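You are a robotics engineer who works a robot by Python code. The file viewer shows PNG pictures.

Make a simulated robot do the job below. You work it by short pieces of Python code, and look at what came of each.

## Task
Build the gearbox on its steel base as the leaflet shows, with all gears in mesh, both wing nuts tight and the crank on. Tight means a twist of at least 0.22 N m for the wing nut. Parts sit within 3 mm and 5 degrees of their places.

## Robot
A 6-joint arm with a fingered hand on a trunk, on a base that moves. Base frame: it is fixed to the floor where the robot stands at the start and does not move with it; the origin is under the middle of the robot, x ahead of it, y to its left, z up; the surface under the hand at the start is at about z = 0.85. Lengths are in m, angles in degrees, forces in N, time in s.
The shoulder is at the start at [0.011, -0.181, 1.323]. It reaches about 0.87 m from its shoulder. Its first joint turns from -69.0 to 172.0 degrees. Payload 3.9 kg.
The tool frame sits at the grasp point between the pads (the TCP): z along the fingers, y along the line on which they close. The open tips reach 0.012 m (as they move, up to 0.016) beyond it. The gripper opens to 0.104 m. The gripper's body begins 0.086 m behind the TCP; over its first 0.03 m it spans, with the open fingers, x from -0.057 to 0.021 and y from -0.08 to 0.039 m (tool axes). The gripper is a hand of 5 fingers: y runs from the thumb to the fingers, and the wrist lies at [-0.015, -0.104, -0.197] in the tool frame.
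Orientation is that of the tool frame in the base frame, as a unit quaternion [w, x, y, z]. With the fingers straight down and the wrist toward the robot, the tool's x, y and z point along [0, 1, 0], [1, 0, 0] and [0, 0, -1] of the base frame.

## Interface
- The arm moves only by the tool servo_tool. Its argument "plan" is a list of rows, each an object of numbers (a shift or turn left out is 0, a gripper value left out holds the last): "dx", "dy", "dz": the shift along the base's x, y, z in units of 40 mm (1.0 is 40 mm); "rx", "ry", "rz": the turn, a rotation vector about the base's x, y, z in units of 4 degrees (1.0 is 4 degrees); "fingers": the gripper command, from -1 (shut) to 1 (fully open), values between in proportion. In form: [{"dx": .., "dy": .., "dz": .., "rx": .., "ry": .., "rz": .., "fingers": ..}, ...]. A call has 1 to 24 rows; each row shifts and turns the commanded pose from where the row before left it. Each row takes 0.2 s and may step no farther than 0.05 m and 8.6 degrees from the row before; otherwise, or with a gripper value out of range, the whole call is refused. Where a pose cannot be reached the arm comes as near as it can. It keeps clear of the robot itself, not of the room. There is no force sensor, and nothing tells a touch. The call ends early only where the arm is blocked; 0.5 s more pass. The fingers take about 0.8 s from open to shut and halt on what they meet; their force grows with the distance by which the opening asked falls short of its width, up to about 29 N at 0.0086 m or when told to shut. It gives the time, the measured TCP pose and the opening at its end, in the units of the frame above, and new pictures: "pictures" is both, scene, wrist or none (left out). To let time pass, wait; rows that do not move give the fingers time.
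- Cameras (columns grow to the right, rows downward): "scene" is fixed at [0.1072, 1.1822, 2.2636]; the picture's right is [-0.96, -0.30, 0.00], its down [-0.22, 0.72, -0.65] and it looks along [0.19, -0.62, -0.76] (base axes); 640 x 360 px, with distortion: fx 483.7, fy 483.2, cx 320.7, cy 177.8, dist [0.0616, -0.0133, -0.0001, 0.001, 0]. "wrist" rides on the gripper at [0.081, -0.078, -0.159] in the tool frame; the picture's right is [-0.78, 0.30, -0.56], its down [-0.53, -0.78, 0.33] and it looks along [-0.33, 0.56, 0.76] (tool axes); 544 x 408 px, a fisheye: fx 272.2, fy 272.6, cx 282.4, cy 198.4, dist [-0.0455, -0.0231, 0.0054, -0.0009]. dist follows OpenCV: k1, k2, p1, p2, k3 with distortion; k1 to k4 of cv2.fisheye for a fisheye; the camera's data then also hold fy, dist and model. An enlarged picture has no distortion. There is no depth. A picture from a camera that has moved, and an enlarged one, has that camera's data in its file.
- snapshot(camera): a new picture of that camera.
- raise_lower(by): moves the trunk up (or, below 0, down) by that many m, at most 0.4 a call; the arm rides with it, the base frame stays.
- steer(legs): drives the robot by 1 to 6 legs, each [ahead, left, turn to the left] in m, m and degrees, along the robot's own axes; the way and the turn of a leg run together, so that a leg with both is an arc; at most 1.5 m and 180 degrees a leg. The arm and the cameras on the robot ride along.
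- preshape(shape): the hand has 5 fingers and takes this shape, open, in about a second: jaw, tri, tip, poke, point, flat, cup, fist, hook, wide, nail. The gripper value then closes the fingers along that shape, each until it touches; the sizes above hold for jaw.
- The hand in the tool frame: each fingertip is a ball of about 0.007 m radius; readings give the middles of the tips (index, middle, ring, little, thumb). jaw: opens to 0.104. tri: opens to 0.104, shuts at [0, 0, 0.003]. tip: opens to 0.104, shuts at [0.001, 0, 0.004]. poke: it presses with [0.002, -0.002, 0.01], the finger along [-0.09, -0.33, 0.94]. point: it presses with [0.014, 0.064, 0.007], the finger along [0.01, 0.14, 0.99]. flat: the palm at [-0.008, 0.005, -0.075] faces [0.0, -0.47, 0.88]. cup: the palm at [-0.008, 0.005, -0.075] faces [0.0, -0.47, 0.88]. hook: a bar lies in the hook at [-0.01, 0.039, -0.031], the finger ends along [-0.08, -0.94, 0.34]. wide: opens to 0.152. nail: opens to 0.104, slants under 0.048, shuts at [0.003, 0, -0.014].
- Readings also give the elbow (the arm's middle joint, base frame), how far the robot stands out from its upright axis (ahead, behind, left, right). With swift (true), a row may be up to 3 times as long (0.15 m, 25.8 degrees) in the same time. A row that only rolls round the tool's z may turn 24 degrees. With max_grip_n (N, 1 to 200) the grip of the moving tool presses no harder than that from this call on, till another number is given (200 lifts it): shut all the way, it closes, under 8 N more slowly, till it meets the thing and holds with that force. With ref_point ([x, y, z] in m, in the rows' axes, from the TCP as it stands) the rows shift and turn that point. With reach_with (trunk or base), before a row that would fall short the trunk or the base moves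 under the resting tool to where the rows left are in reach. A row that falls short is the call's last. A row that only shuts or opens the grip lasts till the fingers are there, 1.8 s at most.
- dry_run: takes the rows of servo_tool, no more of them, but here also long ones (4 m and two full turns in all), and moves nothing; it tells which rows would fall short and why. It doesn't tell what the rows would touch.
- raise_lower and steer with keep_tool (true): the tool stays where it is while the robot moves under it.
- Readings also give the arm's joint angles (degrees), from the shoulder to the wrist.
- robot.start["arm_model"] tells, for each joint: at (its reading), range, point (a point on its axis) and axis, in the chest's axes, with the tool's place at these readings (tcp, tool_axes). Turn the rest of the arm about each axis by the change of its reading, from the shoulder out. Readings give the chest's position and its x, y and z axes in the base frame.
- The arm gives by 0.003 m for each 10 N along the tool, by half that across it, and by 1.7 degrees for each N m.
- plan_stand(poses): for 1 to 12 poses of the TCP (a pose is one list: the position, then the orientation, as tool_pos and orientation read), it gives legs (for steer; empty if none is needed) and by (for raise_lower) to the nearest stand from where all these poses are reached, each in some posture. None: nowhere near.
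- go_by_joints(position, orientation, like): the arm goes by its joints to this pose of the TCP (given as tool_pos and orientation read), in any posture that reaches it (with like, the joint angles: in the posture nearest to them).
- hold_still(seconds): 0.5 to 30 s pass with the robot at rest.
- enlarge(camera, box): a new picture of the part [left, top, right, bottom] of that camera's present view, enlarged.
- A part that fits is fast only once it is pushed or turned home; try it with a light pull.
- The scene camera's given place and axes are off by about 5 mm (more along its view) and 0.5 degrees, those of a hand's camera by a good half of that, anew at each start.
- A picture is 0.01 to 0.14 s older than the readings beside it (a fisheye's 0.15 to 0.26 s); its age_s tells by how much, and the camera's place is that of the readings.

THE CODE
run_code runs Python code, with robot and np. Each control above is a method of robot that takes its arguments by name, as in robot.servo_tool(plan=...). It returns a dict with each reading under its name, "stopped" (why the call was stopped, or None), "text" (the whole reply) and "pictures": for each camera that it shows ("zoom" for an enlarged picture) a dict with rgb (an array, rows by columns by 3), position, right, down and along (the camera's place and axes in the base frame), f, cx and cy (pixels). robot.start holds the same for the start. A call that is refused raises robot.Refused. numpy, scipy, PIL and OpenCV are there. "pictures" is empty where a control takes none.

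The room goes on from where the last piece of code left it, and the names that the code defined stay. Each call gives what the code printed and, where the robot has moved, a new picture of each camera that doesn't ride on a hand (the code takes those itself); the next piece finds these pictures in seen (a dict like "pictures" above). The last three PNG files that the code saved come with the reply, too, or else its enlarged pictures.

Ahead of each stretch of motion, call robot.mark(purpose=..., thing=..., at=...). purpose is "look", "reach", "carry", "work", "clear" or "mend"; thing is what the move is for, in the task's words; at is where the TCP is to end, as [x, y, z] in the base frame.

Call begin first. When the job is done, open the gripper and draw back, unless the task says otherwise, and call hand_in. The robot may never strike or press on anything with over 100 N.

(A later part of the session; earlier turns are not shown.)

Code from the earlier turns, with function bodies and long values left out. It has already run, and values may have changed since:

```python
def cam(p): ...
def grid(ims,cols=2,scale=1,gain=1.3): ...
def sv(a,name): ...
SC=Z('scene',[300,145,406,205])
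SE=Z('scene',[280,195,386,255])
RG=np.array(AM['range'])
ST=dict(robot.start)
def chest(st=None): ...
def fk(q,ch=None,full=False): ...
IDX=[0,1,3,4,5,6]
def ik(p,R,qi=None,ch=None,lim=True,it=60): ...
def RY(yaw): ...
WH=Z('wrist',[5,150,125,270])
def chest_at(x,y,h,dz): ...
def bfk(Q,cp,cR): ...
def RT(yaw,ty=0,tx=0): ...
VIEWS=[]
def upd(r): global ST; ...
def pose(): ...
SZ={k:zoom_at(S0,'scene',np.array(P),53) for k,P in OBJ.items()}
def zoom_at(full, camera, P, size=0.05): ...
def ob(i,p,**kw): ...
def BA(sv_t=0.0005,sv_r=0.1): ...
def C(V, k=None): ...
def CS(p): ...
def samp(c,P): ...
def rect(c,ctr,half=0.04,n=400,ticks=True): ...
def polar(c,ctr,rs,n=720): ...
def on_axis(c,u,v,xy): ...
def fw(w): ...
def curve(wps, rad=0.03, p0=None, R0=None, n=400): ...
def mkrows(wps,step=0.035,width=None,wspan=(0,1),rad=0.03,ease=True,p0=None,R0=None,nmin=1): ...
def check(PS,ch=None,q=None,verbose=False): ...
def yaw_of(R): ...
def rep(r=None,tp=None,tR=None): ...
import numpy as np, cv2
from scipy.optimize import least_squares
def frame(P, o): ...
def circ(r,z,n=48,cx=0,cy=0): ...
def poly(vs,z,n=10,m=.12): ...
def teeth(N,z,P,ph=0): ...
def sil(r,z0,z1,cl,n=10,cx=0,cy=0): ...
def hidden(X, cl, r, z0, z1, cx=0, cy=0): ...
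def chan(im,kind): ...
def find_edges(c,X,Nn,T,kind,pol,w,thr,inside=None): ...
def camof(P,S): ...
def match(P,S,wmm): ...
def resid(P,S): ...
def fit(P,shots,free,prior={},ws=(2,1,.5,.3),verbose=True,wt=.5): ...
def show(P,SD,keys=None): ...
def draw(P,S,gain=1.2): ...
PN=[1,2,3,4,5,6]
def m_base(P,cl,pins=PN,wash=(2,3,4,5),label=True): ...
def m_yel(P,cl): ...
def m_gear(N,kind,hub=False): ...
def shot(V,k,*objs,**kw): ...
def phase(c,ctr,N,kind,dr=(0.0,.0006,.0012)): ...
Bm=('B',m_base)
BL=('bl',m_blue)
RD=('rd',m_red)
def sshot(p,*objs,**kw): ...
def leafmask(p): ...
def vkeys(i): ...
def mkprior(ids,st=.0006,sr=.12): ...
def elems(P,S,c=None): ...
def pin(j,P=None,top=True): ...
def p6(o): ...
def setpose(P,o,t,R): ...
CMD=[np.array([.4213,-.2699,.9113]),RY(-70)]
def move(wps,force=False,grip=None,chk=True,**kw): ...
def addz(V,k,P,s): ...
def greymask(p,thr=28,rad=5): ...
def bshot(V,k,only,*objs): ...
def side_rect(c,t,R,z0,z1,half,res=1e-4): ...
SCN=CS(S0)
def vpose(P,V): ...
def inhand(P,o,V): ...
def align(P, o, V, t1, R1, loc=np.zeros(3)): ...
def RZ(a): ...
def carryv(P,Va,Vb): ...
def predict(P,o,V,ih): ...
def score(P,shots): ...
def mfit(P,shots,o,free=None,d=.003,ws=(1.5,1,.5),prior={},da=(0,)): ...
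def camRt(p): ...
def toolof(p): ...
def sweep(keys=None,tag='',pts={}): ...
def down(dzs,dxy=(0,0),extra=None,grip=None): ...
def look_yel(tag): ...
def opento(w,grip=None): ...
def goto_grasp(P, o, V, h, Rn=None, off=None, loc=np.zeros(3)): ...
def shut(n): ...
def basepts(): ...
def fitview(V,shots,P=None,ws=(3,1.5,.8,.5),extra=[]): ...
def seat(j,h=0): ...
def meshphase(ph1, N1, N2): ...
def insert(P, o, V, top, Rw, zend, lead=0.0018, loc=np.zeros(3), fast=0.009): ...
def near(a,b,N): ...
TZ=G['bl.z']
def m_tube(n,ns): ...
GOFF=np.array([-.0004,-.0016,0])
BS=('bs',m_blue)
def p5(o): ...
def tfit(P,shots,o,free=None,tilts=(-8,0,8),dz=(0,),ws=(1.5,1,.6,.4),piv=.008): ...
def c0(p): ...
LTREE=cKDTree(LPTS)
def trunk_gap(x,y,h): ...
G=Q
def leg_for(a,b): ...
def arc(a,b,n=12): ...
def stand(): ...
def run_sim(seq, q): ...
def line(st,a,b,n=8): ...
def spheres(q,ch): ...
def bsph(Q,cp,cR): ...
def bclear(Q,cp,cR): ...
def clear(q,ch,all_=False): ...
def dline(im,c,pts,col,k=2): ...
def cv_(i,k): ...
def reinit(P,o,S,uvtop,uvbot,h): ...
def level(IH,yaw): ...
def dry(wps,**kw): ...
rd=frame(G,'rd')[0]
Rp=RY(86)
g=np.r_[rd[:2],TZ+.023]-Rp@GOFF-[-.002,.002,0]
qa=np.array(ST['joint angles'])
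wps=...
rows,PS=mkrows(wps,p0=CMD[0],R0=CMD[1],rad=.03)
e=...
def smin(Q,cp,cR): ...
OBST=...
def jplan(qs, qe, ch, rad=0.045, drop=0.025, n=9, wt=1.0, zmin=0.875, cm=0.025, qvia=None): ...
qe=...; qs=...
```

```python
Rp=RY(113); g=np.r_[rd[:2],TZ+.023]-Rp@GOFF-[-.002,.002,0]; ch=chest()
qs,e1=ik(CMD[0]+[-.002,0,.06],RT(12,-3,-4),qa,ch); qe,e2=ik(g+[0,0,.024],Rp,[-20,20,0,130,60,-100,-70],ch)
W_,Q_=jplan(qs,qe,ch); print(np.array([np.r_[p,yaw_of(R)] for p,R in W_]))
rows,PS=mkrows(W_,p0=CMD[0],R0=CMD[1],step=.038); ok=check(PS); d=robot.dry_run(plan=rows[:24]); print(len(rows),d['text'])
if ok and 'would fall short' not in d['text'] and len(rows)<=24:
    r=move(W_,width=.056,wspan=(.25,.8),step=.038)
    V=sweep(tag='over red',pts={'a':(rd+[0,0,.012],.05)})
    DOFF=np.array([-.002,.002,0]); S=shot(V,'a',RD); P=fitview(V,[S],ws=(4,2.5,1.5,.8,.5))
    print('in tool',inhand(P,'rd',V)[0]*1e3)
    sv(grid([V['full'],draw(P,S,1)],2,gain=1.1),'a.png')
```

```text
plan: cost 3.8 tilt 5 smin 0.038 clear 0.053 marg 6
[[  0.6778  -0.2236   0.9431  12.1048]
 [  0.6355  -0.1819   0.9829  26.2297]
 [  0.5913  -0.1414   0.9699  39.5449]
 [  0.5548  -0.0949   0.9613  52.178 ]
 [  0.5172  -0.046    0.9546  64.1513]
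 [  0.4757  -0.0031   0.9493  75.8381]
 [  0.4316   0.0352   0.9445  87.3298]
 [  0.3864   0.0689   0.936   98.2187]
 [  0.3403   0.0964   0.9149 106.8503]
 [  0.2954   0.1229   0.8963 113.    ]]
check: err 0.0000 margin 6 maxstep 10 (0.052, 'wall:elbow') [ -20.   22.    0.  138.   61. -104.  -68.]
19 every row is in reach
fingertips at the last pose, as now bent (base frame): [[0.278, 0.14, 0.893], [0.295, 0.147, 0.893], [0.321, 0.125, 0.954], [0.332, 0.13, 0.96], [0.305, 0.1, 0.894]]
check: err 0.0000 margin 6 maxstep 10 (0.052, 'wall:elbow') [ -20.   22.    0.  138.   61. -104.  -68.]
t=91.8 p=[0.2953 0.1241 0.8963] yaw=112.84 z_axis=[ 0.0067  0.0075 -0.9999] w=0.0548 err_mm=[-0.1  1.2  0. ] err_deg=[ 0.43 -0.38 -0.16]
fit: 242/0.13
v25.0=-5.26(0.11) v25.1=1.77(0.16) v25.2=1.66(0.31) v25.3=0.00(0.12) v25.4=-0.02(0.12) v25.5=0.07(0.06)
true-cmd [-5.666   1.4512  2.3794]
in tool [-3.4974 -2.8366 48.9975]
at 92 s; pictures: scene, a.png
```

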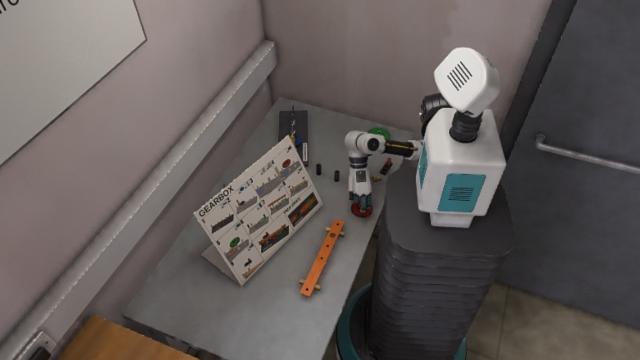

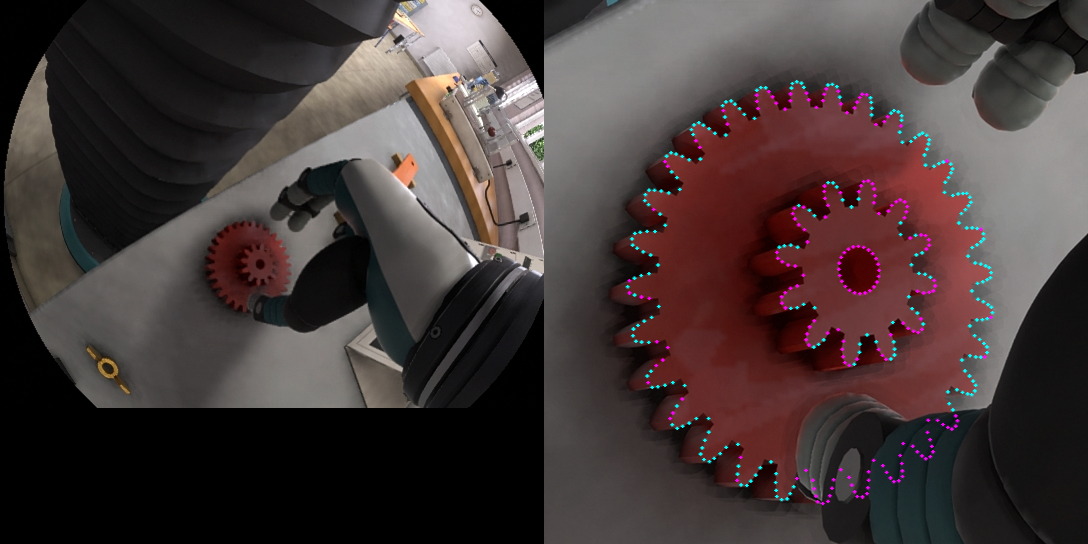

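```python
_chan=chan
def chan(im,kind):
    if kind in('red','green'):
        im=im.astype(np.float32);R,G_,B=im[...,0],im[...,1],im[...,2]
        return (R*1.0-0.45*np.maximum(G_,B)) if kind=='red' else (G_-0.6*np.maximum(R,B))
    return _chan(im,kind)
def m_gear2(N,kind,hub=False):
    base=m_gear(N,kind,hub)
    def m(P,cl):
        E=base(P,cl)
        for e in E: e['thr']=1.8; e['inside']=None
        return E
    return m
def huemask(p,kind,thr=10):
    ch_=_chan(p['rgb'],kind); m=cv2.dilate((cv2.GaussianBlur(ch_,(0,0),1)>thr).astype(np.uint8),np.ones((3,3),np.uint8))
    def f(uv,e):
        q=np.clip(np.round(np.nan_to_num(uv)).astype(int),0,[m.shape[1]-1,m.shape[0]-1]); return m[q[:,1],q[:,0]]>0
    return f
m_red2=m_gear2(30,'red'); m_green2=m_gear2(36,'green',True); RH=('rh_',m_red2)
def gshot(V,k,ob,kind):
    S=shot(V,k,ob); S['mask']=huemask(S['p'],kind); return S
p1,R1=goto_grasp(P,'rd',V,.0230,RY(114)); print(p1-CMD[0])
r=move([(p1+[0,0,.013],R1),(p1,R1)],step=.012,width=.048)
r=shut(12)
V2=sweep(tag='grip red',pts={'a':(rd+[0,0,.012],.05)})
carryv(P,V,V2); setpose(P,'rh_',*frame(P,'rd'))
S=gshot(V2,'a',RH,'red'); P,SD=mfit(P,[S],'rh_',d=.0015,da=(0,-3,3)); show(P,SD); IH=inhand(P,'rh_',V2); print(IH[0]*1e3,IH[1][:,2])
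sv(draw(P,S,1.2),'a.png')
```

```text
[ 0.0036  0.0005 -0.026 ]
check: err 0.0000 margin 6 maxstep 3 (0.121, 'table:fore') [ -19.   18.    0.  133.   57. -107.  -74.]
t=93.1 p=[0.2988 0.1233 0.8725] yaw=113.90 z_axis=[-0.0059 -0.0012 -1.    ] w=0.0481 err_mm=[-0.2 -0.1  2.2] err_deg=[ 0.5  -0.04 -0.13]
t=94.1 p=[0.299  0.1234 0.8727] yaw=113.77 z_axis=[-0.0039 -0.0008 -1.    ] w=0.0295
[[0.0096, 0.0215, 0.0038], [-0.0092, 0.0192, 0.0038], [-0.0248, -0.0069, -0.055], [-0.0358, -0.0079, -0.062], [0.0001, -0.0234, 0.0027]]
score 223
rh_.x=292.88(0.12) rh_.y=121.91(0.21) rh_.z=852.36(0.30) rh_.a=3.37(0.13) rh_.rx=-0.27(0.27) rh_.ry=-0.08(0.31)
[ 1.6021 -2.2873 22.8848] [ 0.0023  0.0041 -1.    ]
at 94 s; pictures: scene, a.png
```

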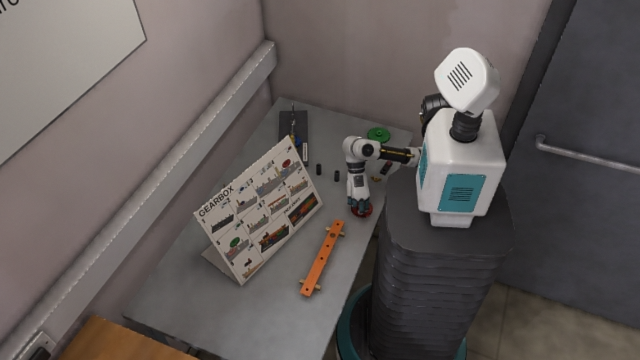

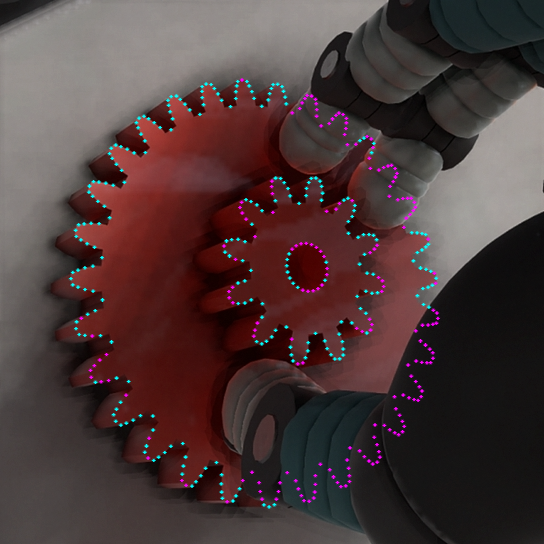

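```python
need=meshphase(G['bs.a']+G['blueph'],12,30); y0=yaw_of(vpose(P,V2)[1])
yaw=y0+np.degrees(near(need,P['rh_.a']+np.radians(28-y0),30)-P['rh_.a']); print(np.degrees(need),yaw)
Rt=RY(yaw); DOFF=np.array([.001,.001,-.0005]); tgt=pin(4)+[0,0,.007]-Rt@IH[0]-DOFF; print(tgt)
qs,e1=ik(CMD[0]+[.003,-.002,.02],CMD[1],ST['joint angles'],ch); qe,e2=ik(tgt+[-.006,0,.006],Rt,[10,50,0,80,55,-55,-20],ch)
W_,Q_=jplan(qs,qe,ch,rad=.042,drop=.024,zmin=.868,wt=1.5); W_=W_+[(tgt,Rt)]; print(np.array([np.r_[p,yaw_of(R)] for p,R in W_]))
rows,PS=mkrows(W_,p0=CMD[0],R0=CMD[1],step=.034); ok=check(PS); d=robot.dry_run(plan=rows[:24]); print(len(rows),d['text'])
if ok and 'would fall short' not in d['text'] and len(rows)<=24:
    robot.mark(purpose='carry',thing='red gear',at=[float(x) for x in tgt-[0,0,.049]])
    r=move(W_,step=.034)
    V=sweep(tag='red over pin4',pts=dict(basepts(),a=(pose()[0]-[0,0,.01],.05),bl=(seat(3,.012),.04)))
    sv(grid([V['full']]+[V['z'][k] for k in ('a','bl','p5','p6','label')],3,.7),'a.png')
```

```text
2.321835931647751 29.03986872502169
[ 0.6604 -0.1635  0.9493]
plan: cost 24.3 tilt 6 smin 0.048 clear 0.017 marg 5
[[  0.302    0.1214   0.8903 114.0291]
 [  0.3301   0.1317   0.8991  96.7362]
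 [  0.3564   0.1246   0.9047  79.5066]
 [  0.3854   0.1252   0.9241  63.3309]
 [  0.4256   0.0834   0.8958  50.0585]
 [  0.5492   0.0569   0.8973  48.8645]
 [  0.544   -0.0723   0.8976  59.3113]
 [  0.548   -0.121    0.9295  62.272 ]
 [  0.5568  -0.1456   0.9495  56.8794]
 [  0.6544  -0.1635   0.9553  29.0398]
 [  0.6604  -0.1635   0.9493  29.0399]]
check: err 0.0000 margin 6 maxstep 9 (0.017, 'leaf:hand') [ 22.  49.   0.  72.  63. -68. -31.]
27 every row is in reach
fingertips at the last pose, as now bent (base frame): [[0.625, -0.136, 0.949], [0.635, -0.152, 0.949], [0.626, -0.18, 1.008], [0.633, -0.189, 1.015], [0.596, -0.172, 0.951]]
at 94 s; pictures: scene
```

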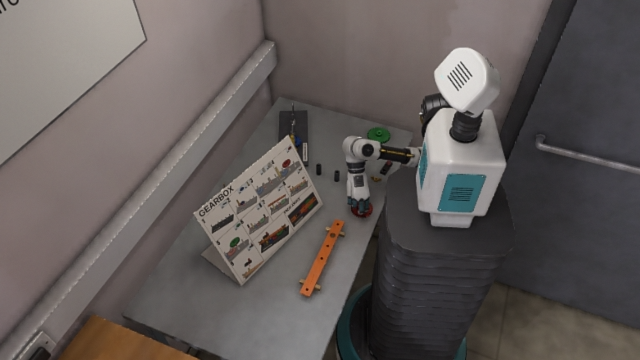

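```python
qv,e=ik(np.array([.476,-.003,.955]),RY(75),[-10,60,0,110,75,-70,-30],ch); print(np.round(qv),e)
W_,Q_=jplan(qs,qe,ch,rad=.042,drop=.024,zmin=.868,wt=1.5,qvia=qv); W_=W_+[(tgt,Rt)]; print(np.array([np.r_[p,yaw_of(R)] for p,R in W_]))
rows,PS=mkrows(W_,p0=CMD[0],R0=CMD[1],step=.034); ok=check(PS); d=robot.dry_run(plan=rows[:24]); print(len(rows),d['text'])
```

```text
[-14.  71.   0. 118.  90. -57. -42.] 2.3948480523518017e-06
plan: cost 2.6 tilt 1 smin 0.053 clear 0.043 marg 8
[[  0.302    0.1214   0.8903 114.0291]
 [  0.332    0.1098   0.9051 113.6696]
 [  0.3619   0.0945   0.9212 111.7871]
 [  0.3983   0.0726   0.9351 107.622 ]
 [  0.4451   0.0326   0.9412  99.275 ]
 [  0.4911  -0.0135   0.9459  87.9242]
 [  0.5344  -0.0632   0.9519  74.4135]
 [  0.5732  -0.1153   0.9569  59.324 ]
 [  0.6148  -0.1446   0.9611  44.2966]
 [  0.6544  -0.1635   0.9553  29.0398]
 [  0.6604  -0.1635   0.9493  29.0399]]
check: err 0.0000 margin 9 maxstep 7 (0.045, 'leaf:hand') [ 22.  49.   0.  72.  63. -68. -31.]
19 every row is in reach
fingertips at the last pose, as now bent (base frame): [[0.675, -0.146, 0.946], [0.681, -0.163, 0.946], [0.666, -0.189, 1.005], [0.67, -0.199, 1.012], [0.639, -0.176, 0.947]]
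at 94 s; pictures: scene
```

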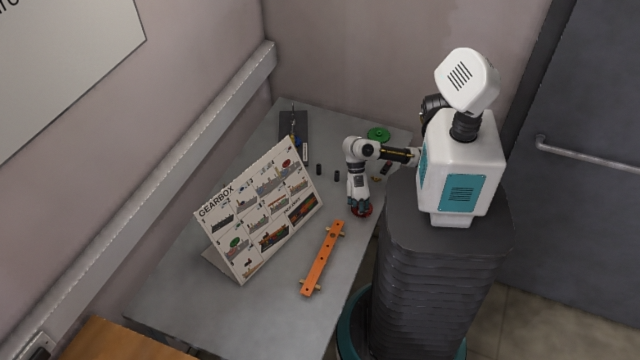

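```python
robot.mark(purpose='carry',thing='red gear',at=[float(x) for x in tgt-[0,0,.049]])
r=move(W_,step=.034)
V=sweep(tag='red over pin4',pts=dict(basepts(),a=(pose()[0]-[0,0,.01],.05),bl=(seat(3,.012),.04)))
sv(grid([V['full']]+[V['z'][k] for k in ('a','bl','p5','p6','label')],3,.7),'a.png')
```

```text
check: err 0.0000 margin 9 maxstep 7 (0.045, 'leaf:hand') [ 22.  49.   0.  72.  63. -68. -31.]
t=99.0 p=[ 0.6584 -0.1647  0.9501] yaw=29.17 z_axis=[ 0.0014 -0.0055 -1.    ] w=0.0255 err_mm=[-2.  -1.2  0.8] err_deg=[-0.31 -0.08  0.13]
at 99 s; pictures: scene, a.png
```

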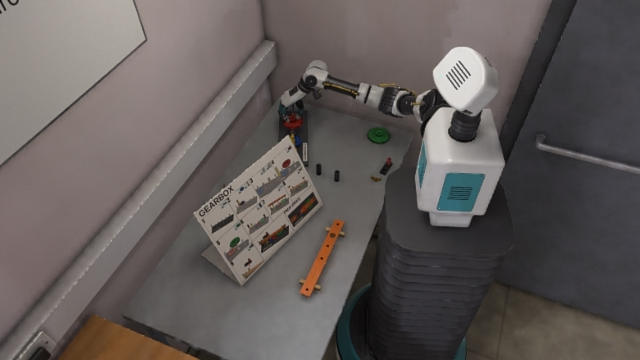

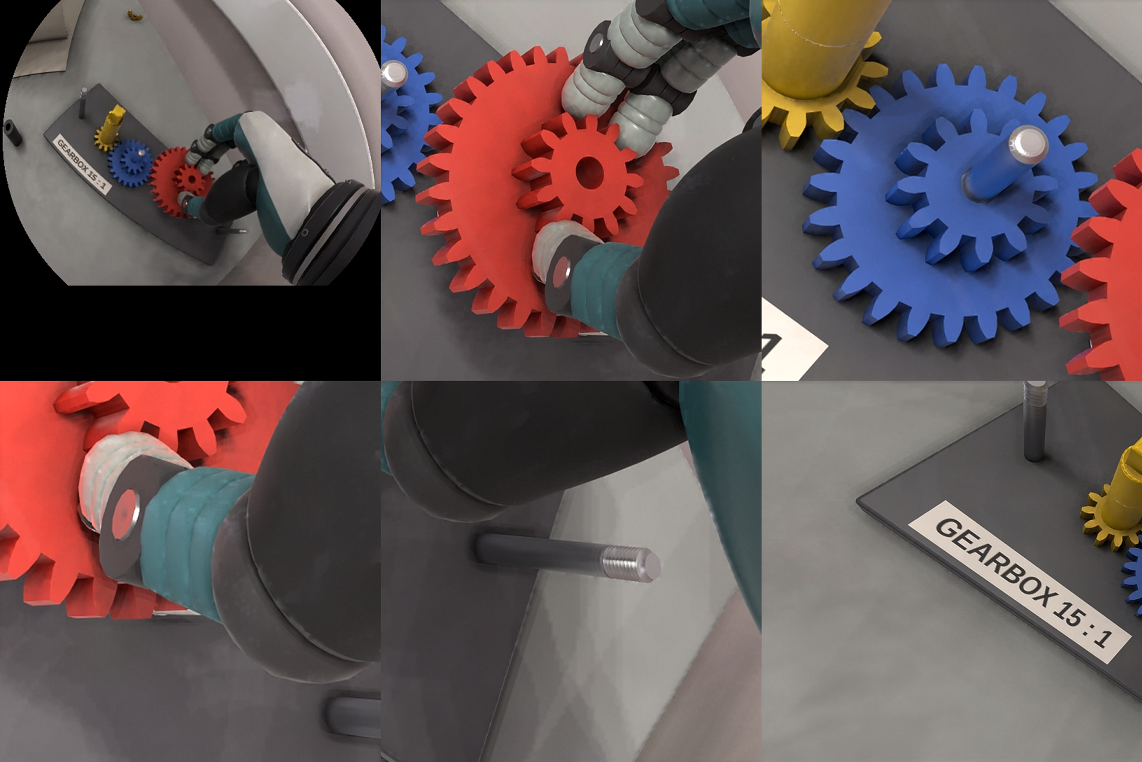

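```python
P=fitview(V,[bshot(V,'label',['label']),bshot(V,'p1',['p1','t1']),bshot(V,'p6',['p6','t6']),bshot(V,'bl',['t3'])],ws=(4,2.5,1.5,.8,.5))
setpose(P,'bs',seat(3),RZ(G['bs.a'])); S1=shot(V,'bl',BS); P,SD=mfit(P,[S1],'bs',d=.0005); show(P,SD); print('blue off',(frame(P,'bs')[0]-seat(3))*1e3)
predict(P,'rh_',V,IH); S2=gshot(V,'a',RH,'red'); P,SD=mfit(P,[S2],'rh_',d=.002,da=(0,-4,4)); show(P,SD); print('offset',(frame(P,'rh_')[0]-pin(4))*1e3,'inhand',inhand(P,'rh_',V)[0]*1e3)
s=zoom_at(SCN,'scene',pin(4)+[0,0,.01],.055); S3=sshot(s,RH,mask=huemask(s,'red',20))
P,SD=fit(P,[S2,S3],p6('rh_'),ws=(1,.6,.4)); show(P,SD); print('offset',(frame(P,'rh_')[0]-pin(4))*1e3)
need=meshphase(P['bs.a']+G['blueph'],12,30); print('need',np.degrees(need),'has',np.degrees(P['rh_.a'])%12)
sv(grid([draw(P,S2,1),draw(P,S3,1.1)],2,gain=1),'a.png')
```

```text
fit: 62/0.10 35/0.19 28/0.17 3/1.09
v27.0=1.41(0.13) v27.1=2.63(0.19) v27.2=-0.83(0.37) v27.3=-0.02(0.12) v27.4=-0.01(0.11) v27.5=-0.00(0.04)
true-cmd [ 0.533   1.6513 -0.0309]
score 268
bs.x=641.29(0.16) bs.y=-112.16(0.06) bs.z=864.41(0.35) bs.a=22.97(0.07) bs.rx=0.02(0.23) bs.ry=-0.07(0.23)
blue off [-0.1036 -0.2441 -0.2474]
score 253
rh_.x=659.45(0.24) rh_.y=-163.76(0.13) rh_.z=926.26(0.32) rh_.a=-78.23(0.13) rh_.rx=-2.31(0.28) rh_.ry=-0.66(0.33)
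offset [ 0.7943 -1.5436  7.3704] inhand [-0.7658 -2.228  22.9917]
fit: 255/0.14 18/0.68
rh_.x=659.41(0.22) rh_.y=-163.64(0.12) rh_.z=926.36(0.29) rh_.a=-78.11(0.15) rh_.rx=-2.12(0.31) rh_.ry=-0.70(0.33)
offset [ 0.7543 -1.4324  7.4685]
need 2.3381292563225102 has 5.890994420996989
at 99 s; pictures: a.png
```

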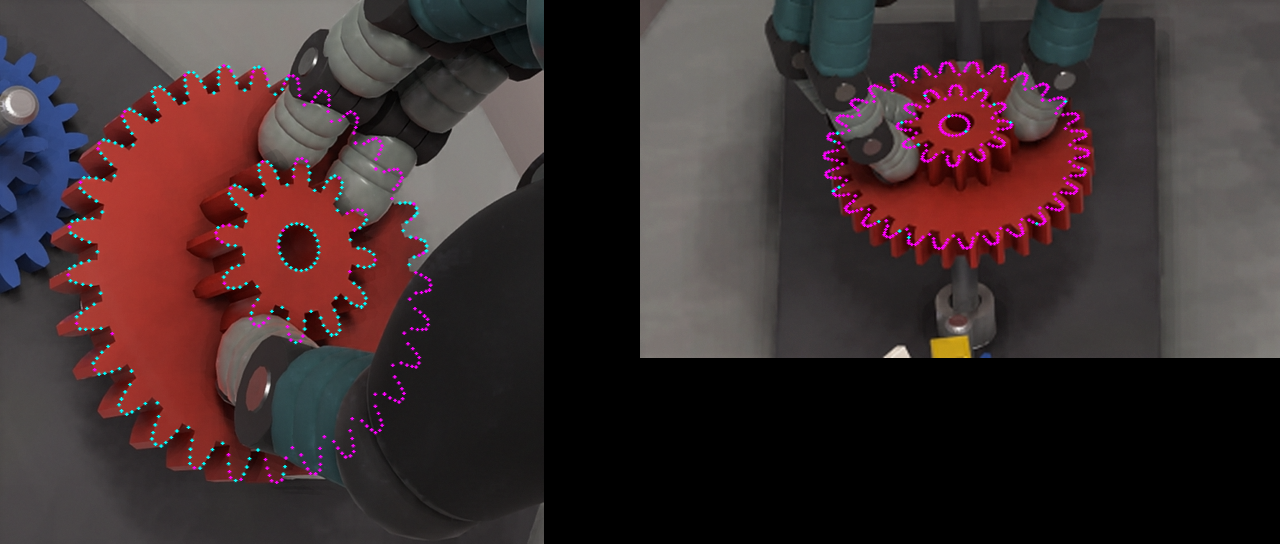

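```python
Q,SD=mfit(P,[S3],'rh_',free=['rh_.x','rh_.y','rh_.a'],d=.001); show(Q,SD); print((frame(Q,'rh_')[0]-frame(P,'rh_')[0])*1e3)
S4=sshot(s,Bm,skip=['label','w2','w3','w4','w5','p1','p2','t1','t2','t4','t5','p6','t6'],mask=greymask(s,40,3)); Q2,SD=fit(P,[S4],['B.x'],ws=(1.5,.8,.5)); print((Q2['B.x']-P['B.x'])*1e3)
s2=zoom_at(SCN,'scene',[.585,-.09,.864],.055); S5=sshot(s2,Bm,skip=[a+str(j) for a in 'wpt' for j in PN]); Q2,SD=fit(P,[S5],['B.x','B.y'],ws=(1.5,.8,.5)); print((Q2['B.x']-P['B.x'])*1e3,(Q2['B.y']-P['B.y'])*1e3)
Q3,SD=fit(Q,[S2,S3],p6('rh_'),ws=(1.5,1,.6,.4)); show(Q3,SD); print('offset',(frame(Q3,'rh_')[0]-pin(4))*1e3)
sv(cv2.resize(draw(Q,S3,1.1)[30:300,160:480],None,fx=3,fy=3,interpolation=cv2.INTER_CUBIC),'a.png')
```

```text
score 296
rh_.x=658.33(0.06) rh_.y=-165.45(0.07) rh_.a=-78.04(0.10)
[-1.082  -1.8059  0.    ]
fit: 12/0.53
0.0808847447679728
fit: 50/0.17
-0.08881849016795229 -0.053198896273157215
fit: 46/0.49 268/0.11
rh_.x=657.80(0.11) rh_.y=-164.20(0.20) rh_.z=927.51(0.20) rh_.a=-78.11(0.12) rh_.rx=-1.89(0.19) rh_.ry=-0.50(0.21)
offset [-0.8541 -1.9887  8.6224]
at 99 s; pictures: a.png
```

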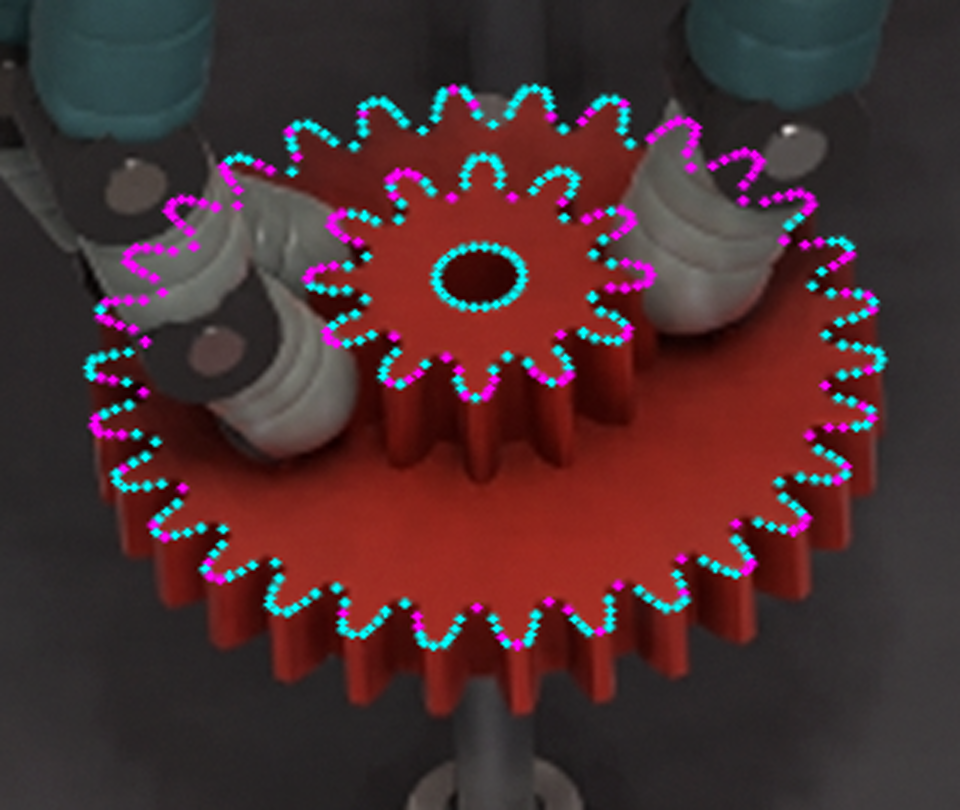

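```python
V=sweep(tag='red over pin4 b',pts=dict(basepts(),a=(pose()[0]-[0,0,.01],.05),bl=(seat(3,.012),.04)))
print(V['full']['position']-VIEWS[-2]['full']['position'])
P=fitview(V,[bshot(V,'label',['label']),bshot(V,'p1',['p1','t1']),bshot(V,'p6',['p6','t6'])],ws=(4,2.5,1.5,.8,.5))
setpose(P,'bs',seat(3),RZ(G['bs.a'])); S1=shot(V,'bl',BS); P,SD=mfit(P,[S1],'bs',d=.0005); print('blue off',(frame(P,'bs')[0]-seat(3))*1e3)
predict(P,'rh_',V,IH); S2=gshot(V,'a',RH,'red'); P,SD=mfit(P,[S2],'rh_',d=.002,da=(0,4)); show(P,SD); print('offset',(frame(P,'rh_')[0]-pin(4))*1e3,'inhand',inhand(P,'rh_',V)[0]*1e3)
s=zoom_at(SCN,'scene',pin(4)+[0,0,.01],.055); S3=sshot(s,RH,mask=huemask(s,'red',20))
Q,SD=mfit(P,[S3],'rh_',free=['rh_.x','rh_.y','rh_.a'],d=.001); show(Q,SD); print((frame(Q,'rh_')[0]-frame(P,'rh_')[0])*1e3)
```

```text
[0. 0. 0.]
fit: 61/0.12 30/0.17 26/0.18
v28.0=1.41(0.13) v28.1=2.62(0.21) v28.2=-0.81(0.40) v28.3=-0.02(0.13) v28.4=-0.01(0.11) v28.5=-0.00(0.04)
true-cmd [ 0.5354  1.6341 -0.0134]
score 274
blue off [-0.1152 -0.2581 -0.1932]
score 259
rh_.x=659.36(0.24) rh_.y=-163.70(0.12) rh_.z=926.32(0.31) rh_.a=-78.19(0.14) rh_.rx=-2.15(0.30) rh_.ry=-0.50(0.33)
offset [ 0.7044 -1.4858  7.4298] inhand [-0.657  -2.2744 22.9488]
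score 295
rh_.x=658.29(0.06) rh_.y=-165.51(0.08) rh_.a=-78.13(0.10)
[-1.0659 -1.8146  0.    ]
at 99 s; pictures: 341_zoom.png, 342_zoom.png, 343_zoom.png
```

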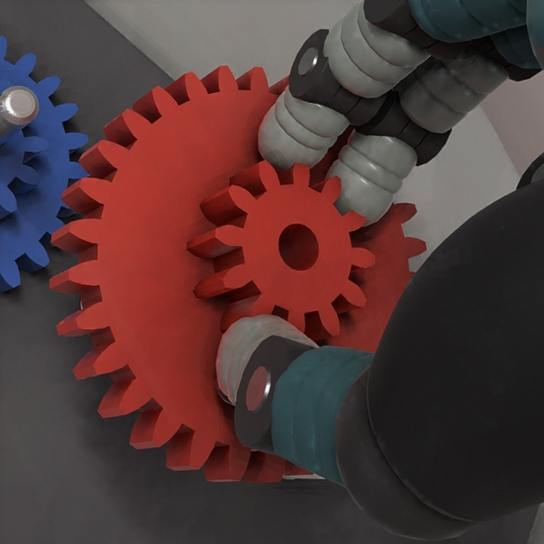

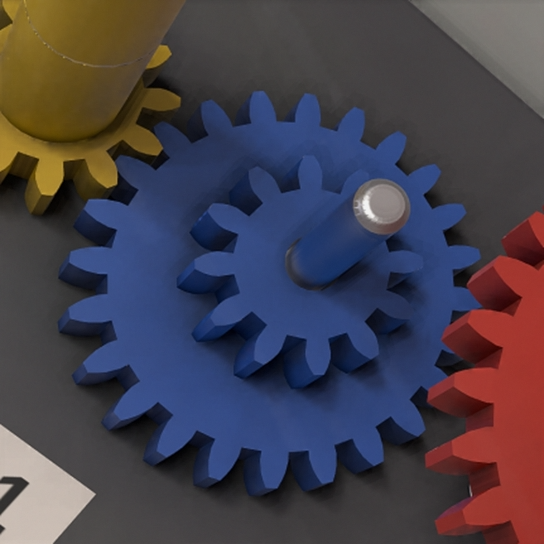

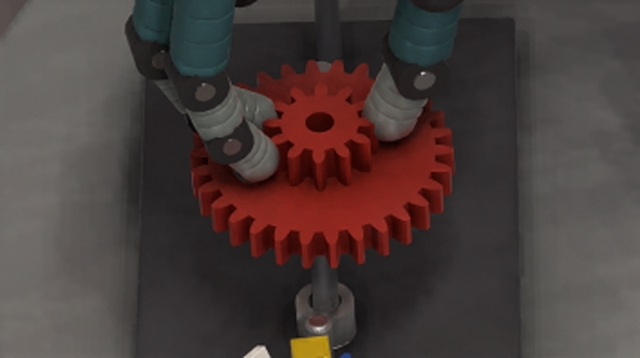

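```python
def elems(P,S,c=None):
    c=c or camof(P,S); out=[]
    for o,model in S['objs']:
        k=1+P.get('scale',0)+P.get(o+'.k',0)
        t,R=frame(P,o); cl=R.T@(c['position']-t)/k
        for e in model(P,cl):
            X,Nn=e['g']; T=np.tile([0,0,1.],(len(X),1)) if e.get('sil') else np.cross([0,0,1.],Nn)
            if 'T' in e: T=e['T']
            e=dict(e); e.update(X=k*X@R.T+t,N=Nn@R.T,T=T@R.T,o=o); out.append(e)
    return c,out
Q,SD=fit(P,[S2,S3],p6('rh_')+['rh_.k'],ws=(2,1.5,1,.6,.4)); show(Q,SD); print('offset',(frame(Q,'rh_')[0]-pin(4))*1e3,'inhand',inhand(Q,'rh_',V)[0]*1e3)
Q2,SD=fit(Q,[S2,S3],p6('rh_')+['rh_.k','tw','add','ded','bl'],ws=(.6,.4)); show(Q2,SD); print('offset',(frame(Q2,'rh_')[0]-pin(4))*1e3)
sv(np.zeros((8,8,3),np.uint8),'a.png')
```

```text
fit: 253/0.27 129/0.39
rh_.x=657.73(0.10) rh_.y=-163.23(0.08) rh_.z=928.87(0.14) rh_.a=-78.33(0.09) rh_.rx=-2.27(0.19) rh_.ry=-0.10(0.19) rh_.k=-13.82(1.83)
offset [-0.9242 -1.019   9.9818] inhand [ 0.5247 -3.4732 20.3896]
fit: 270/0.19 116/0.49
rh_.x=657.76(0.11) rh_.y=-163.22(0.08) rh_.z=928.93(0.19) rh_.a=-78.29(0.10) rh_.rx=-2.24(0.20) rh_.ry=-0.13(0.20) rh_.k=-18.35(3.69) tw=9.97(0.13) add=2.21(0.15) ded=3.20(0.12) bl=0.40(0.10)
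offset [-0.8923 -1.0038 10.0443]
at 99 s; pictures: a.png
```

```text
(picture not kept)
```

```python
RD2=('rd',m_red2)
for nm,S in (('v1',gshot(1,'red',RD2,'red')),('scene',sshot(SE,RD2,mask=huemask(SE,'red',20))),('scene2',sshot(SZ['br'],RD2,mask=huemask(SZ['br'],'red',20))),('v0',gshot(0,WH,RD2,'red'))):
    Q_=dict(G); Q_['rd.z']=TZ; Q_,SD=fit(Q_,[S],['rd.x','rd.y','rd.a','rd.k'],ws=(1.5,1,.5)); print(nm,end=' '); show(Q_,SD)
for nm,S in (('v0',shot(0,'blue',BL)),('v3',shot(3,'blue',BL)),('scene',sshot(SC,BL))):
    Q_,SD=fit(G,[S],['bl.x','bl.y','bl.a','bl.k'],ws=(1.5,1,.5)); print(nm,end=' '); show(Q_,SD)
Q_,SD=fit(P,[S3],p6('rh_')+['rh_.k'],{'rh_.z':(.9275,.001)},ws=(2,1.5,1,.6,.4)); show(Q_,SD)
Q_,SD=fit(P,[S2],p6('rh_')+['tw','add','ded','bl','rh'],ws=(1,.6,.4)); show(Q_,SD)
print({k:v for k,v in cam(S2['p']).items()}, cam(S3['p']))
sv(np.zeros((8,8,3),np.uint8),'a.png')
```

```text
fit: 422/0.10
v1 rd.x=294.37(0.04) rd.y=123.50(0.04) rd.a=3.21(0.06) rd.k=-0.75(1.46)
fit: 404/0.07
scene rd.x=294.43(0.10) rd.y=123.14(0.11) rd.a=3.19(0.14) rd.k=-1.15(3.90)
fit: 345/0.08
scene2 rd.x=294.53(0.11) rd.y=123.11(0.11) rd.a=3.22(0.17) rd.k=-1.12(4.08)
fit: 370/0.11
v0 rd.x=294.57(0.20) rd.y=123.96(0.21) rd.a=3.19(0.28) rd.k=0.56(6.53)
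fit: 349/0.11
v0 bl.x=410.33(0.05) bl.y=-101.61(0.05) bl.a=3.71(0.09) bl.k=0.26(2.23)
fit: 320/0.13
v3 bl.x=410.33(0.03) bl.y=-101.59(0.03) bl.a=3.72(0.05) bl.k=-0.63(1.37)
fit: 264/0.11
scene bl.x=410.43(0.15) bl.y=-101.46(0.17) bl.a=3.71(0.27) bl.k=0.33(6.09)
fit: 291/0.10
rh_.x=657.84(0.41) rh_.y=-164.33(1.02) rh_.z=927.48(0.99) rh_.a=-78.10(0.13) rh_.rx=-2.02(0.22) rh_.ry=-0.55(0.22) rh_.k=-2.76(3.08)
fit: 275/0.07
rh_.x=659.93(0.44) rh_.y=-163.80(0.16) rh_.z=925.46(0.68) rh_.a=-78.06(0.14) rh_.rx=-1.99(0.30) rh_.ry=-0.61(0.33) tw=10.00(0.15) add=2.20(0.17) ded=3.19(0.13) bl=0.39(0.10) rh=4.33(0.08)
{'position': array([ 0.5518, -0.1307,  1.1088]), 'right': array([ 0.634 , -0.531 ,  0.5622]), 'down': array([-0.4187, -0.8469, -0.3277]), 'along': array([ 0.6501, -0.0276, -0.7593]), 'f': 1023.6, 'cx': 328.9, 'cy': 24.9, 'age_s': 0.255} {'position': array([0.1072, 1.1822, 2.2636]), 'right': array([-0.9551, -0.2964,  0.    ]), 'down': array([-0.2242,  0.7225, -0.654 ]), 'along': array([ 0.1939, -0.6247, -0.7565]), 'f': 6426.9, 'cx': 694.6, 'cy': 914.4, 'age_s': 0.103}
at 99 s; pictures: a.png
```

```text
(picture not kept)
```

```python
r=upd(robot.hold_still(seconds=0.6)); rep(r,*CMD)
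V=sweep(tag='red over pin4 c',pts=dict(basepts(),a=(pose()[0]-[0,0,.01],.05),bl=(seat(3,.012),.04)))
P=fitview(V,[bshot(V,'label',['label']),bshot(V,'p1',['p1','t1']),bshot(V,'p6',['p6','t6'])],ws=(4,2.5,1.5,.8,.5))
setpose(P,'bs',seat(3),RZ(G['bs.a'])); S1=shot(V,'bl',BS); P,SD=mfit(P,[S1],'bs',d=.0005); print('blue off',(frame(P,'bs')[0]-seat(3))*1e3)
predict(P,'rh_',V,IH); S2=gshot(V,'a',RH,'red'); P,SD=mfit(P,[S2],'rh_',d=.002,da=(0,4)); show(P,SD); print('offset',(frame(P,'rh_')[0]-pin(4))*1e3,'inhand',inhand(P,'rh_',V)[0]*1e3)
for size in (.055,.125):
    s=zoom_at(SCN,'scene',pin(4)+[0,0,.01],size); S3=sshot(s,RH,mask=huemask(s,'red',20))
    Q,SD=mfit(P,[S3],'rh_',free=['rh_.x','rh_.y','rh_.a'],d=.001); print(s['f'],(frame(Q,'rh_')[0]-frame(P,'rh_')[0])*1e3)
sv(np.zeros((8,8,3),np.uint8),'a.png')
```

```text
t=99.6 p=[ 0.6584 -0.1646  0.9499] yaw=29.17 z_axis=[ 0.0014 -0.0055 -1.    ] w=0.0255 err_mm=[-2.  -1.1  0.6] err_deg=[-0.31 -0.08  0.13]
fit: 64/0.05 28/0.33 29/0.15
v29.0=-0.21(0.14) v29.1=1.51(0.21) v29.2=0.59(0.20) v29.3=0.01(0.12) v29.4=0.02(0.11) v29.5=-0.05(0.04)
true-cmd [-1.1285  0.6119  1.2419]
score 280
blue off [-0.1101 -0.2406 -0.5873]
score 259
rh_.x=657.78(0.22) rh_.y=-164.60(0.12) rh_.z=927.46(0.29) rh_.a=-78.05(0.14) rh_.rx=-1.84(0.30) rh_.ry=-0.51(0.33)
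offset [-0.8765 -2.385   8.5674] inhand [-0.6159 -2.1357 23.0658]
score 309
6426.9 [-0.2026 -0.1203  0.    ]
score 302
2798.0 [-0.078  -0.4497  0.    ]
at 100 s; pictures: scene, a.png
```

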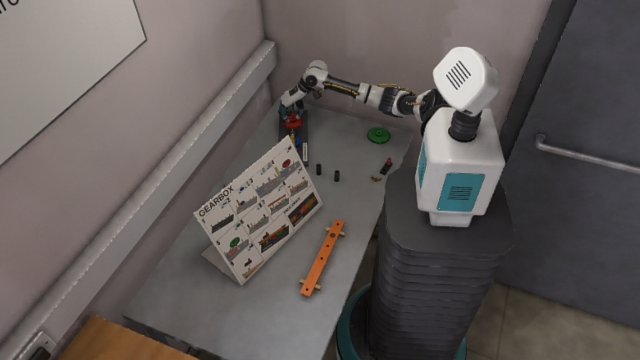

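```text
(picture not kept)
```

```python
def send(rows,grip=None):
    for i in range(0,len(rows),24):
        r=upd(robot.servo_tool(plan=rows[i:i+24],**({'max_grip_n':grip} if grip else {})))
        if r['stopped']: print(r['text']); CMD[:]=pose(); return r,False
    return r,True
def move(wps,force=False,grip=None,chk=True,settle=0,**kw):
    rows,PS=mkrows(wps,p0=CMD[0],R0=CMD[1],**kw)
    if chk and not check(PS) and not force: raise Exception('path check failed')
    r,ok=send(rows+[{'dz':0}]*settle,grip)
    if ok: CMD[:]=PS[-1]
    rep(r,*PS[-1]); return r
def insert(P,o,V,top,Rw,zend,lead=.0018,loc=np.zeros(3),fast=.009,settle=2):
    p1,R1=align(P,o,V,top+[0,0,lead],Rw,loc)
    rows,PS=mkrows([(p1,R1)],p0=CMD[0],R0=CMD[1],nmin=2,step=.008); rows.append({'dz':0})
    D=top[2]+lead-zend; dz=[]
    for d in [.0015,.0015,.002,.003,.006]+[fast]*12:
        rem=D-sum(dz)
        if rem<1e-5: break
        dz.append(min(d,rem if rem<=.0025 else max(rem*.6,.002),rem))
    r,ok=send(rows+[{'dz':-d/.04} for d in dz]+[{'dz':0}]*settle)
    if ok: CMD[:]=[p1-[0,0,sum(dz)],R1]
    rep(r,*CMD); return r
IH=inhand(P,'rh_',V); DOFF=vpose(P,V)[0]-CMD[0]; PB=P
need=meshphase(P['bs.a']+G['blueph'],12,30)
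r=insert(P,'rh_',V,pin(4),RZ(near(need,P['rh_.a'],30)),.8905)
def look_red(tag):
    V=sweep(tag=tag,pts=dict(basepts(),a=(pose()[0]-[0,0,.01],.05),bl=(seat(3,.012),.04)))
    P=fitview(V,[bshot(V,'label',['label']),bshot(V,'p1',['p1','t1']),bshot(V,'bl',['t3'])]+([bshot(V,'p6',['p6','t6'])] if 'p6' in V['z'] else []),PB,ws=(3,1.5,.8,.5))
    S1=shot(V,'bl',BS); P,SD=mfit(P,[S1],'bs',free=['bs.x','bs.y','bs.z','bs.a'],d=.0005); print('blue off',(frame(P,'bs')[0]-seat(3))*1e3,np.degrees(P['bs.a']))
    predict(P,'rh_',V,IH); S2=gshot(V,'a',RH,'red'); P,SD=mfit(P,[S2],'rh_',d=.0015,da=(0,-2,2)); show(P,SD); print('offset',(frame(P,'rh_')[0]-seat(4,.0122))*1e3,'inhand',inhand(P,'rh_',V)[0]*1e3)
    need=meshphase(P['bs.a']+G['blueph'],12,30); print('need',np.degrees(need),'has',np.degrees(P['rh_.a'])%12)
    sv(grid([V['full'],draw(P,S2,1)],2,gain=1),'a.png'); return V,P,need
V,P,need=look_red('red above mesh')
```

```text
t=102.9 p=[ 0.6605 -0.1643  0.9132] yaw=25.32 z_axis=[-0.0017  0.0271 -0.9996] w=0.0255 err_mm=[-1.1 -2.3  0.9] err_deg=[-0.31 -0.29 -0.12]
fit: 55/0.04 32/0.16 4/0.18 15/0.06
v30.0=-0.06(0.09) v30.1=1.42(0.13) v30.2=-0.05(0.32) v30.3=-0.02(0.12) v30.4=-0.01(0.11) v30.5=0.02(0.04)
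true-cmd [-0.5115 -0.1055  1.466 ]
score 227
blue off [-0.1901 -0.309  -0.0502] 22.956581903104635
score 275
rh_.x=659.08(0.19) rh_.y=-162.87(0.10) rh_.z=890.93(0.27) rh_.a=-84.49(0.09) rh_.rx=-0.45(0.23) rh_.ry=-0.52(0.22)
offset [ 0.4298 -0.6584 14.0726] inhand [-0.3835 -2.2868 22.862 ]
need 2.3415378429863196 has 11.510816697540037
at 103 s; pictures: scene, a.png
```

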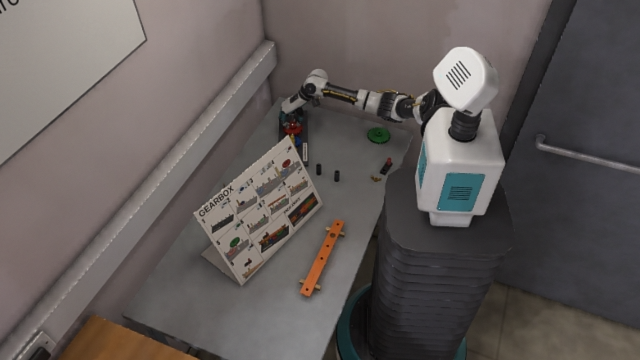

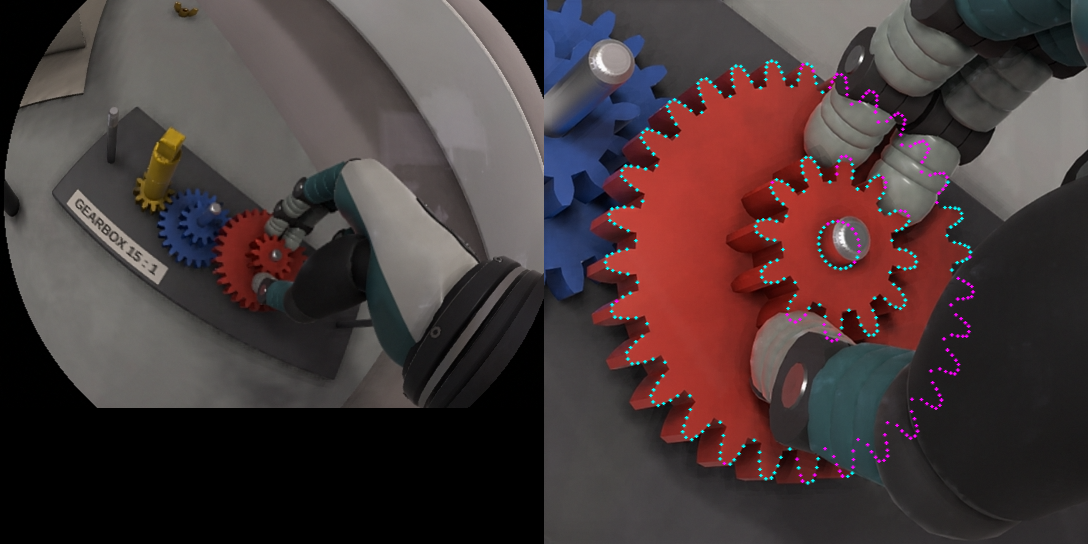

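```python
IH=inhand(P,'rh_',V); DOFF=vpose(P,V)[0]-CMD[0]; PB=P
r=insert(P,'rh_',V,np.r_[seat(4)[:2]+[0,-.0002],.8875],RZ(near(need,P['rh_.a'],30)),.8840,lead=.0015)
V,P,need=look_red('red entering')
```

```text
t=104.8 p=[ 0.6614 -0.1627  0.9047] yaw=28.25 z_axis=[-0.01    0.0339 -0.9994] w=0.0254 err_mm=[ 0.1 -1.1 -0.7] err_deg=[-0.32 -0.46 -0.01]
fit: 62/0.14 36/0.18 3/3.09 11/0.13
v31.0=-1.40(0.09) v31.1=1.80(0.15) v31.2=-0.55(0.37) v31.3=-0.02(0.14) v31.4=-0.03(0.12) v31.5=-0.05(0.05)
true-cmd [-0.1925 -0.0669  0.6227]
score 232
blue off [-0.1473 -0.2789 -0.109 ] 22.978944538476874
score 267
rh_.x=659.30(0.23) rh_.y=-162.82(0.10) rh_.z=883.18(0.33) rh_.a=-80.07(0.10) rh_.rx=0.10(0.24) rh_.ry=-0.44(0.23)
offset [ 0.6441 -0.6112  6.3164] inhand [-0.9836 -2.4024 22.8042]
need 2.3325927888374136 has 3.929126009547659
at 105 s; pictures: scene, a.png
```

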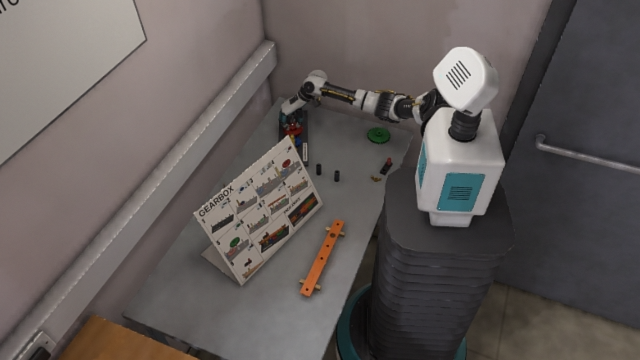

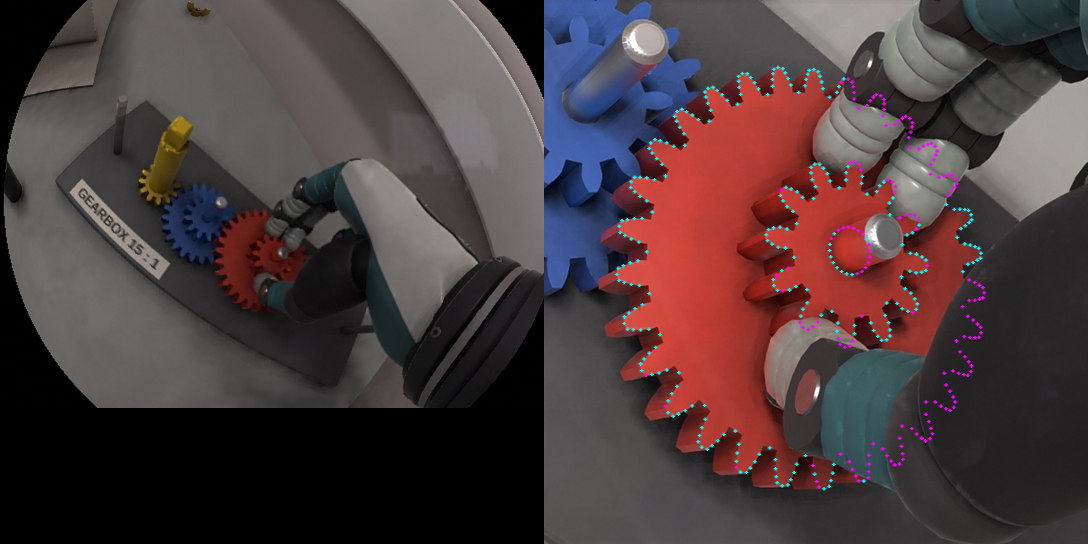

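```python
IH=inhand(P,'rh_',V); DOFF=vpose(P,V)[0]-CMD[0]; PB=P
r=move([align(P,'rh_',V,seat(4,.0122)+[.0002,-.0002,.0002],RZ(P['rh_.a']-np.radians(.8)))],step=.002,settle=2)
V,P,need=look_red('red seated')
```

```text
check: err 0.0000 margin 50 maxstep 2 (0.101, 'wall:wrist') [ 24.  45.   0.  64.  63. -64. -35.]
t=106.3 p=[ 0.661  -0.1628  0.8998] yaw=27.33 z_axis=[-0.0193  0.0375 -0.9991] w=0.0252 err_mm=[-0.1 -1.6  0.5] err_deg=[-0.04 -0.33 -0.13]
fit: 56/0.07 33/0.21 2/1.58 8/0.30
v32.0=0.60(0.11) v32.1=0.25(0.14) v32.2=-0.04(0.43) v32.3=-0.03(0.14) v32.4=-0.04(0.12) v32.5=-0.04(0.05)
true-cmd [-0.042   0.1862  0.614 ]
score 247
blue off [-0.17   -0.2321 -0.2611] 21.501490382088257
score 263
rh_.x=659.09(0.19) rh_.y=-162.44(0.09) rh_.z=876.90(0.28) rh_.a=-79.53(0.09) rh_.rx=0.58(0.22) rh_.ry=0.92(0.22)
offset [ 0.4367 -0.225   0.0381] inhand [-1.3468 -2.4089 22.947 ]
need 2.9235744513928683 has 4.472940253194366
at 106 s; pictures: scene, a.png
```

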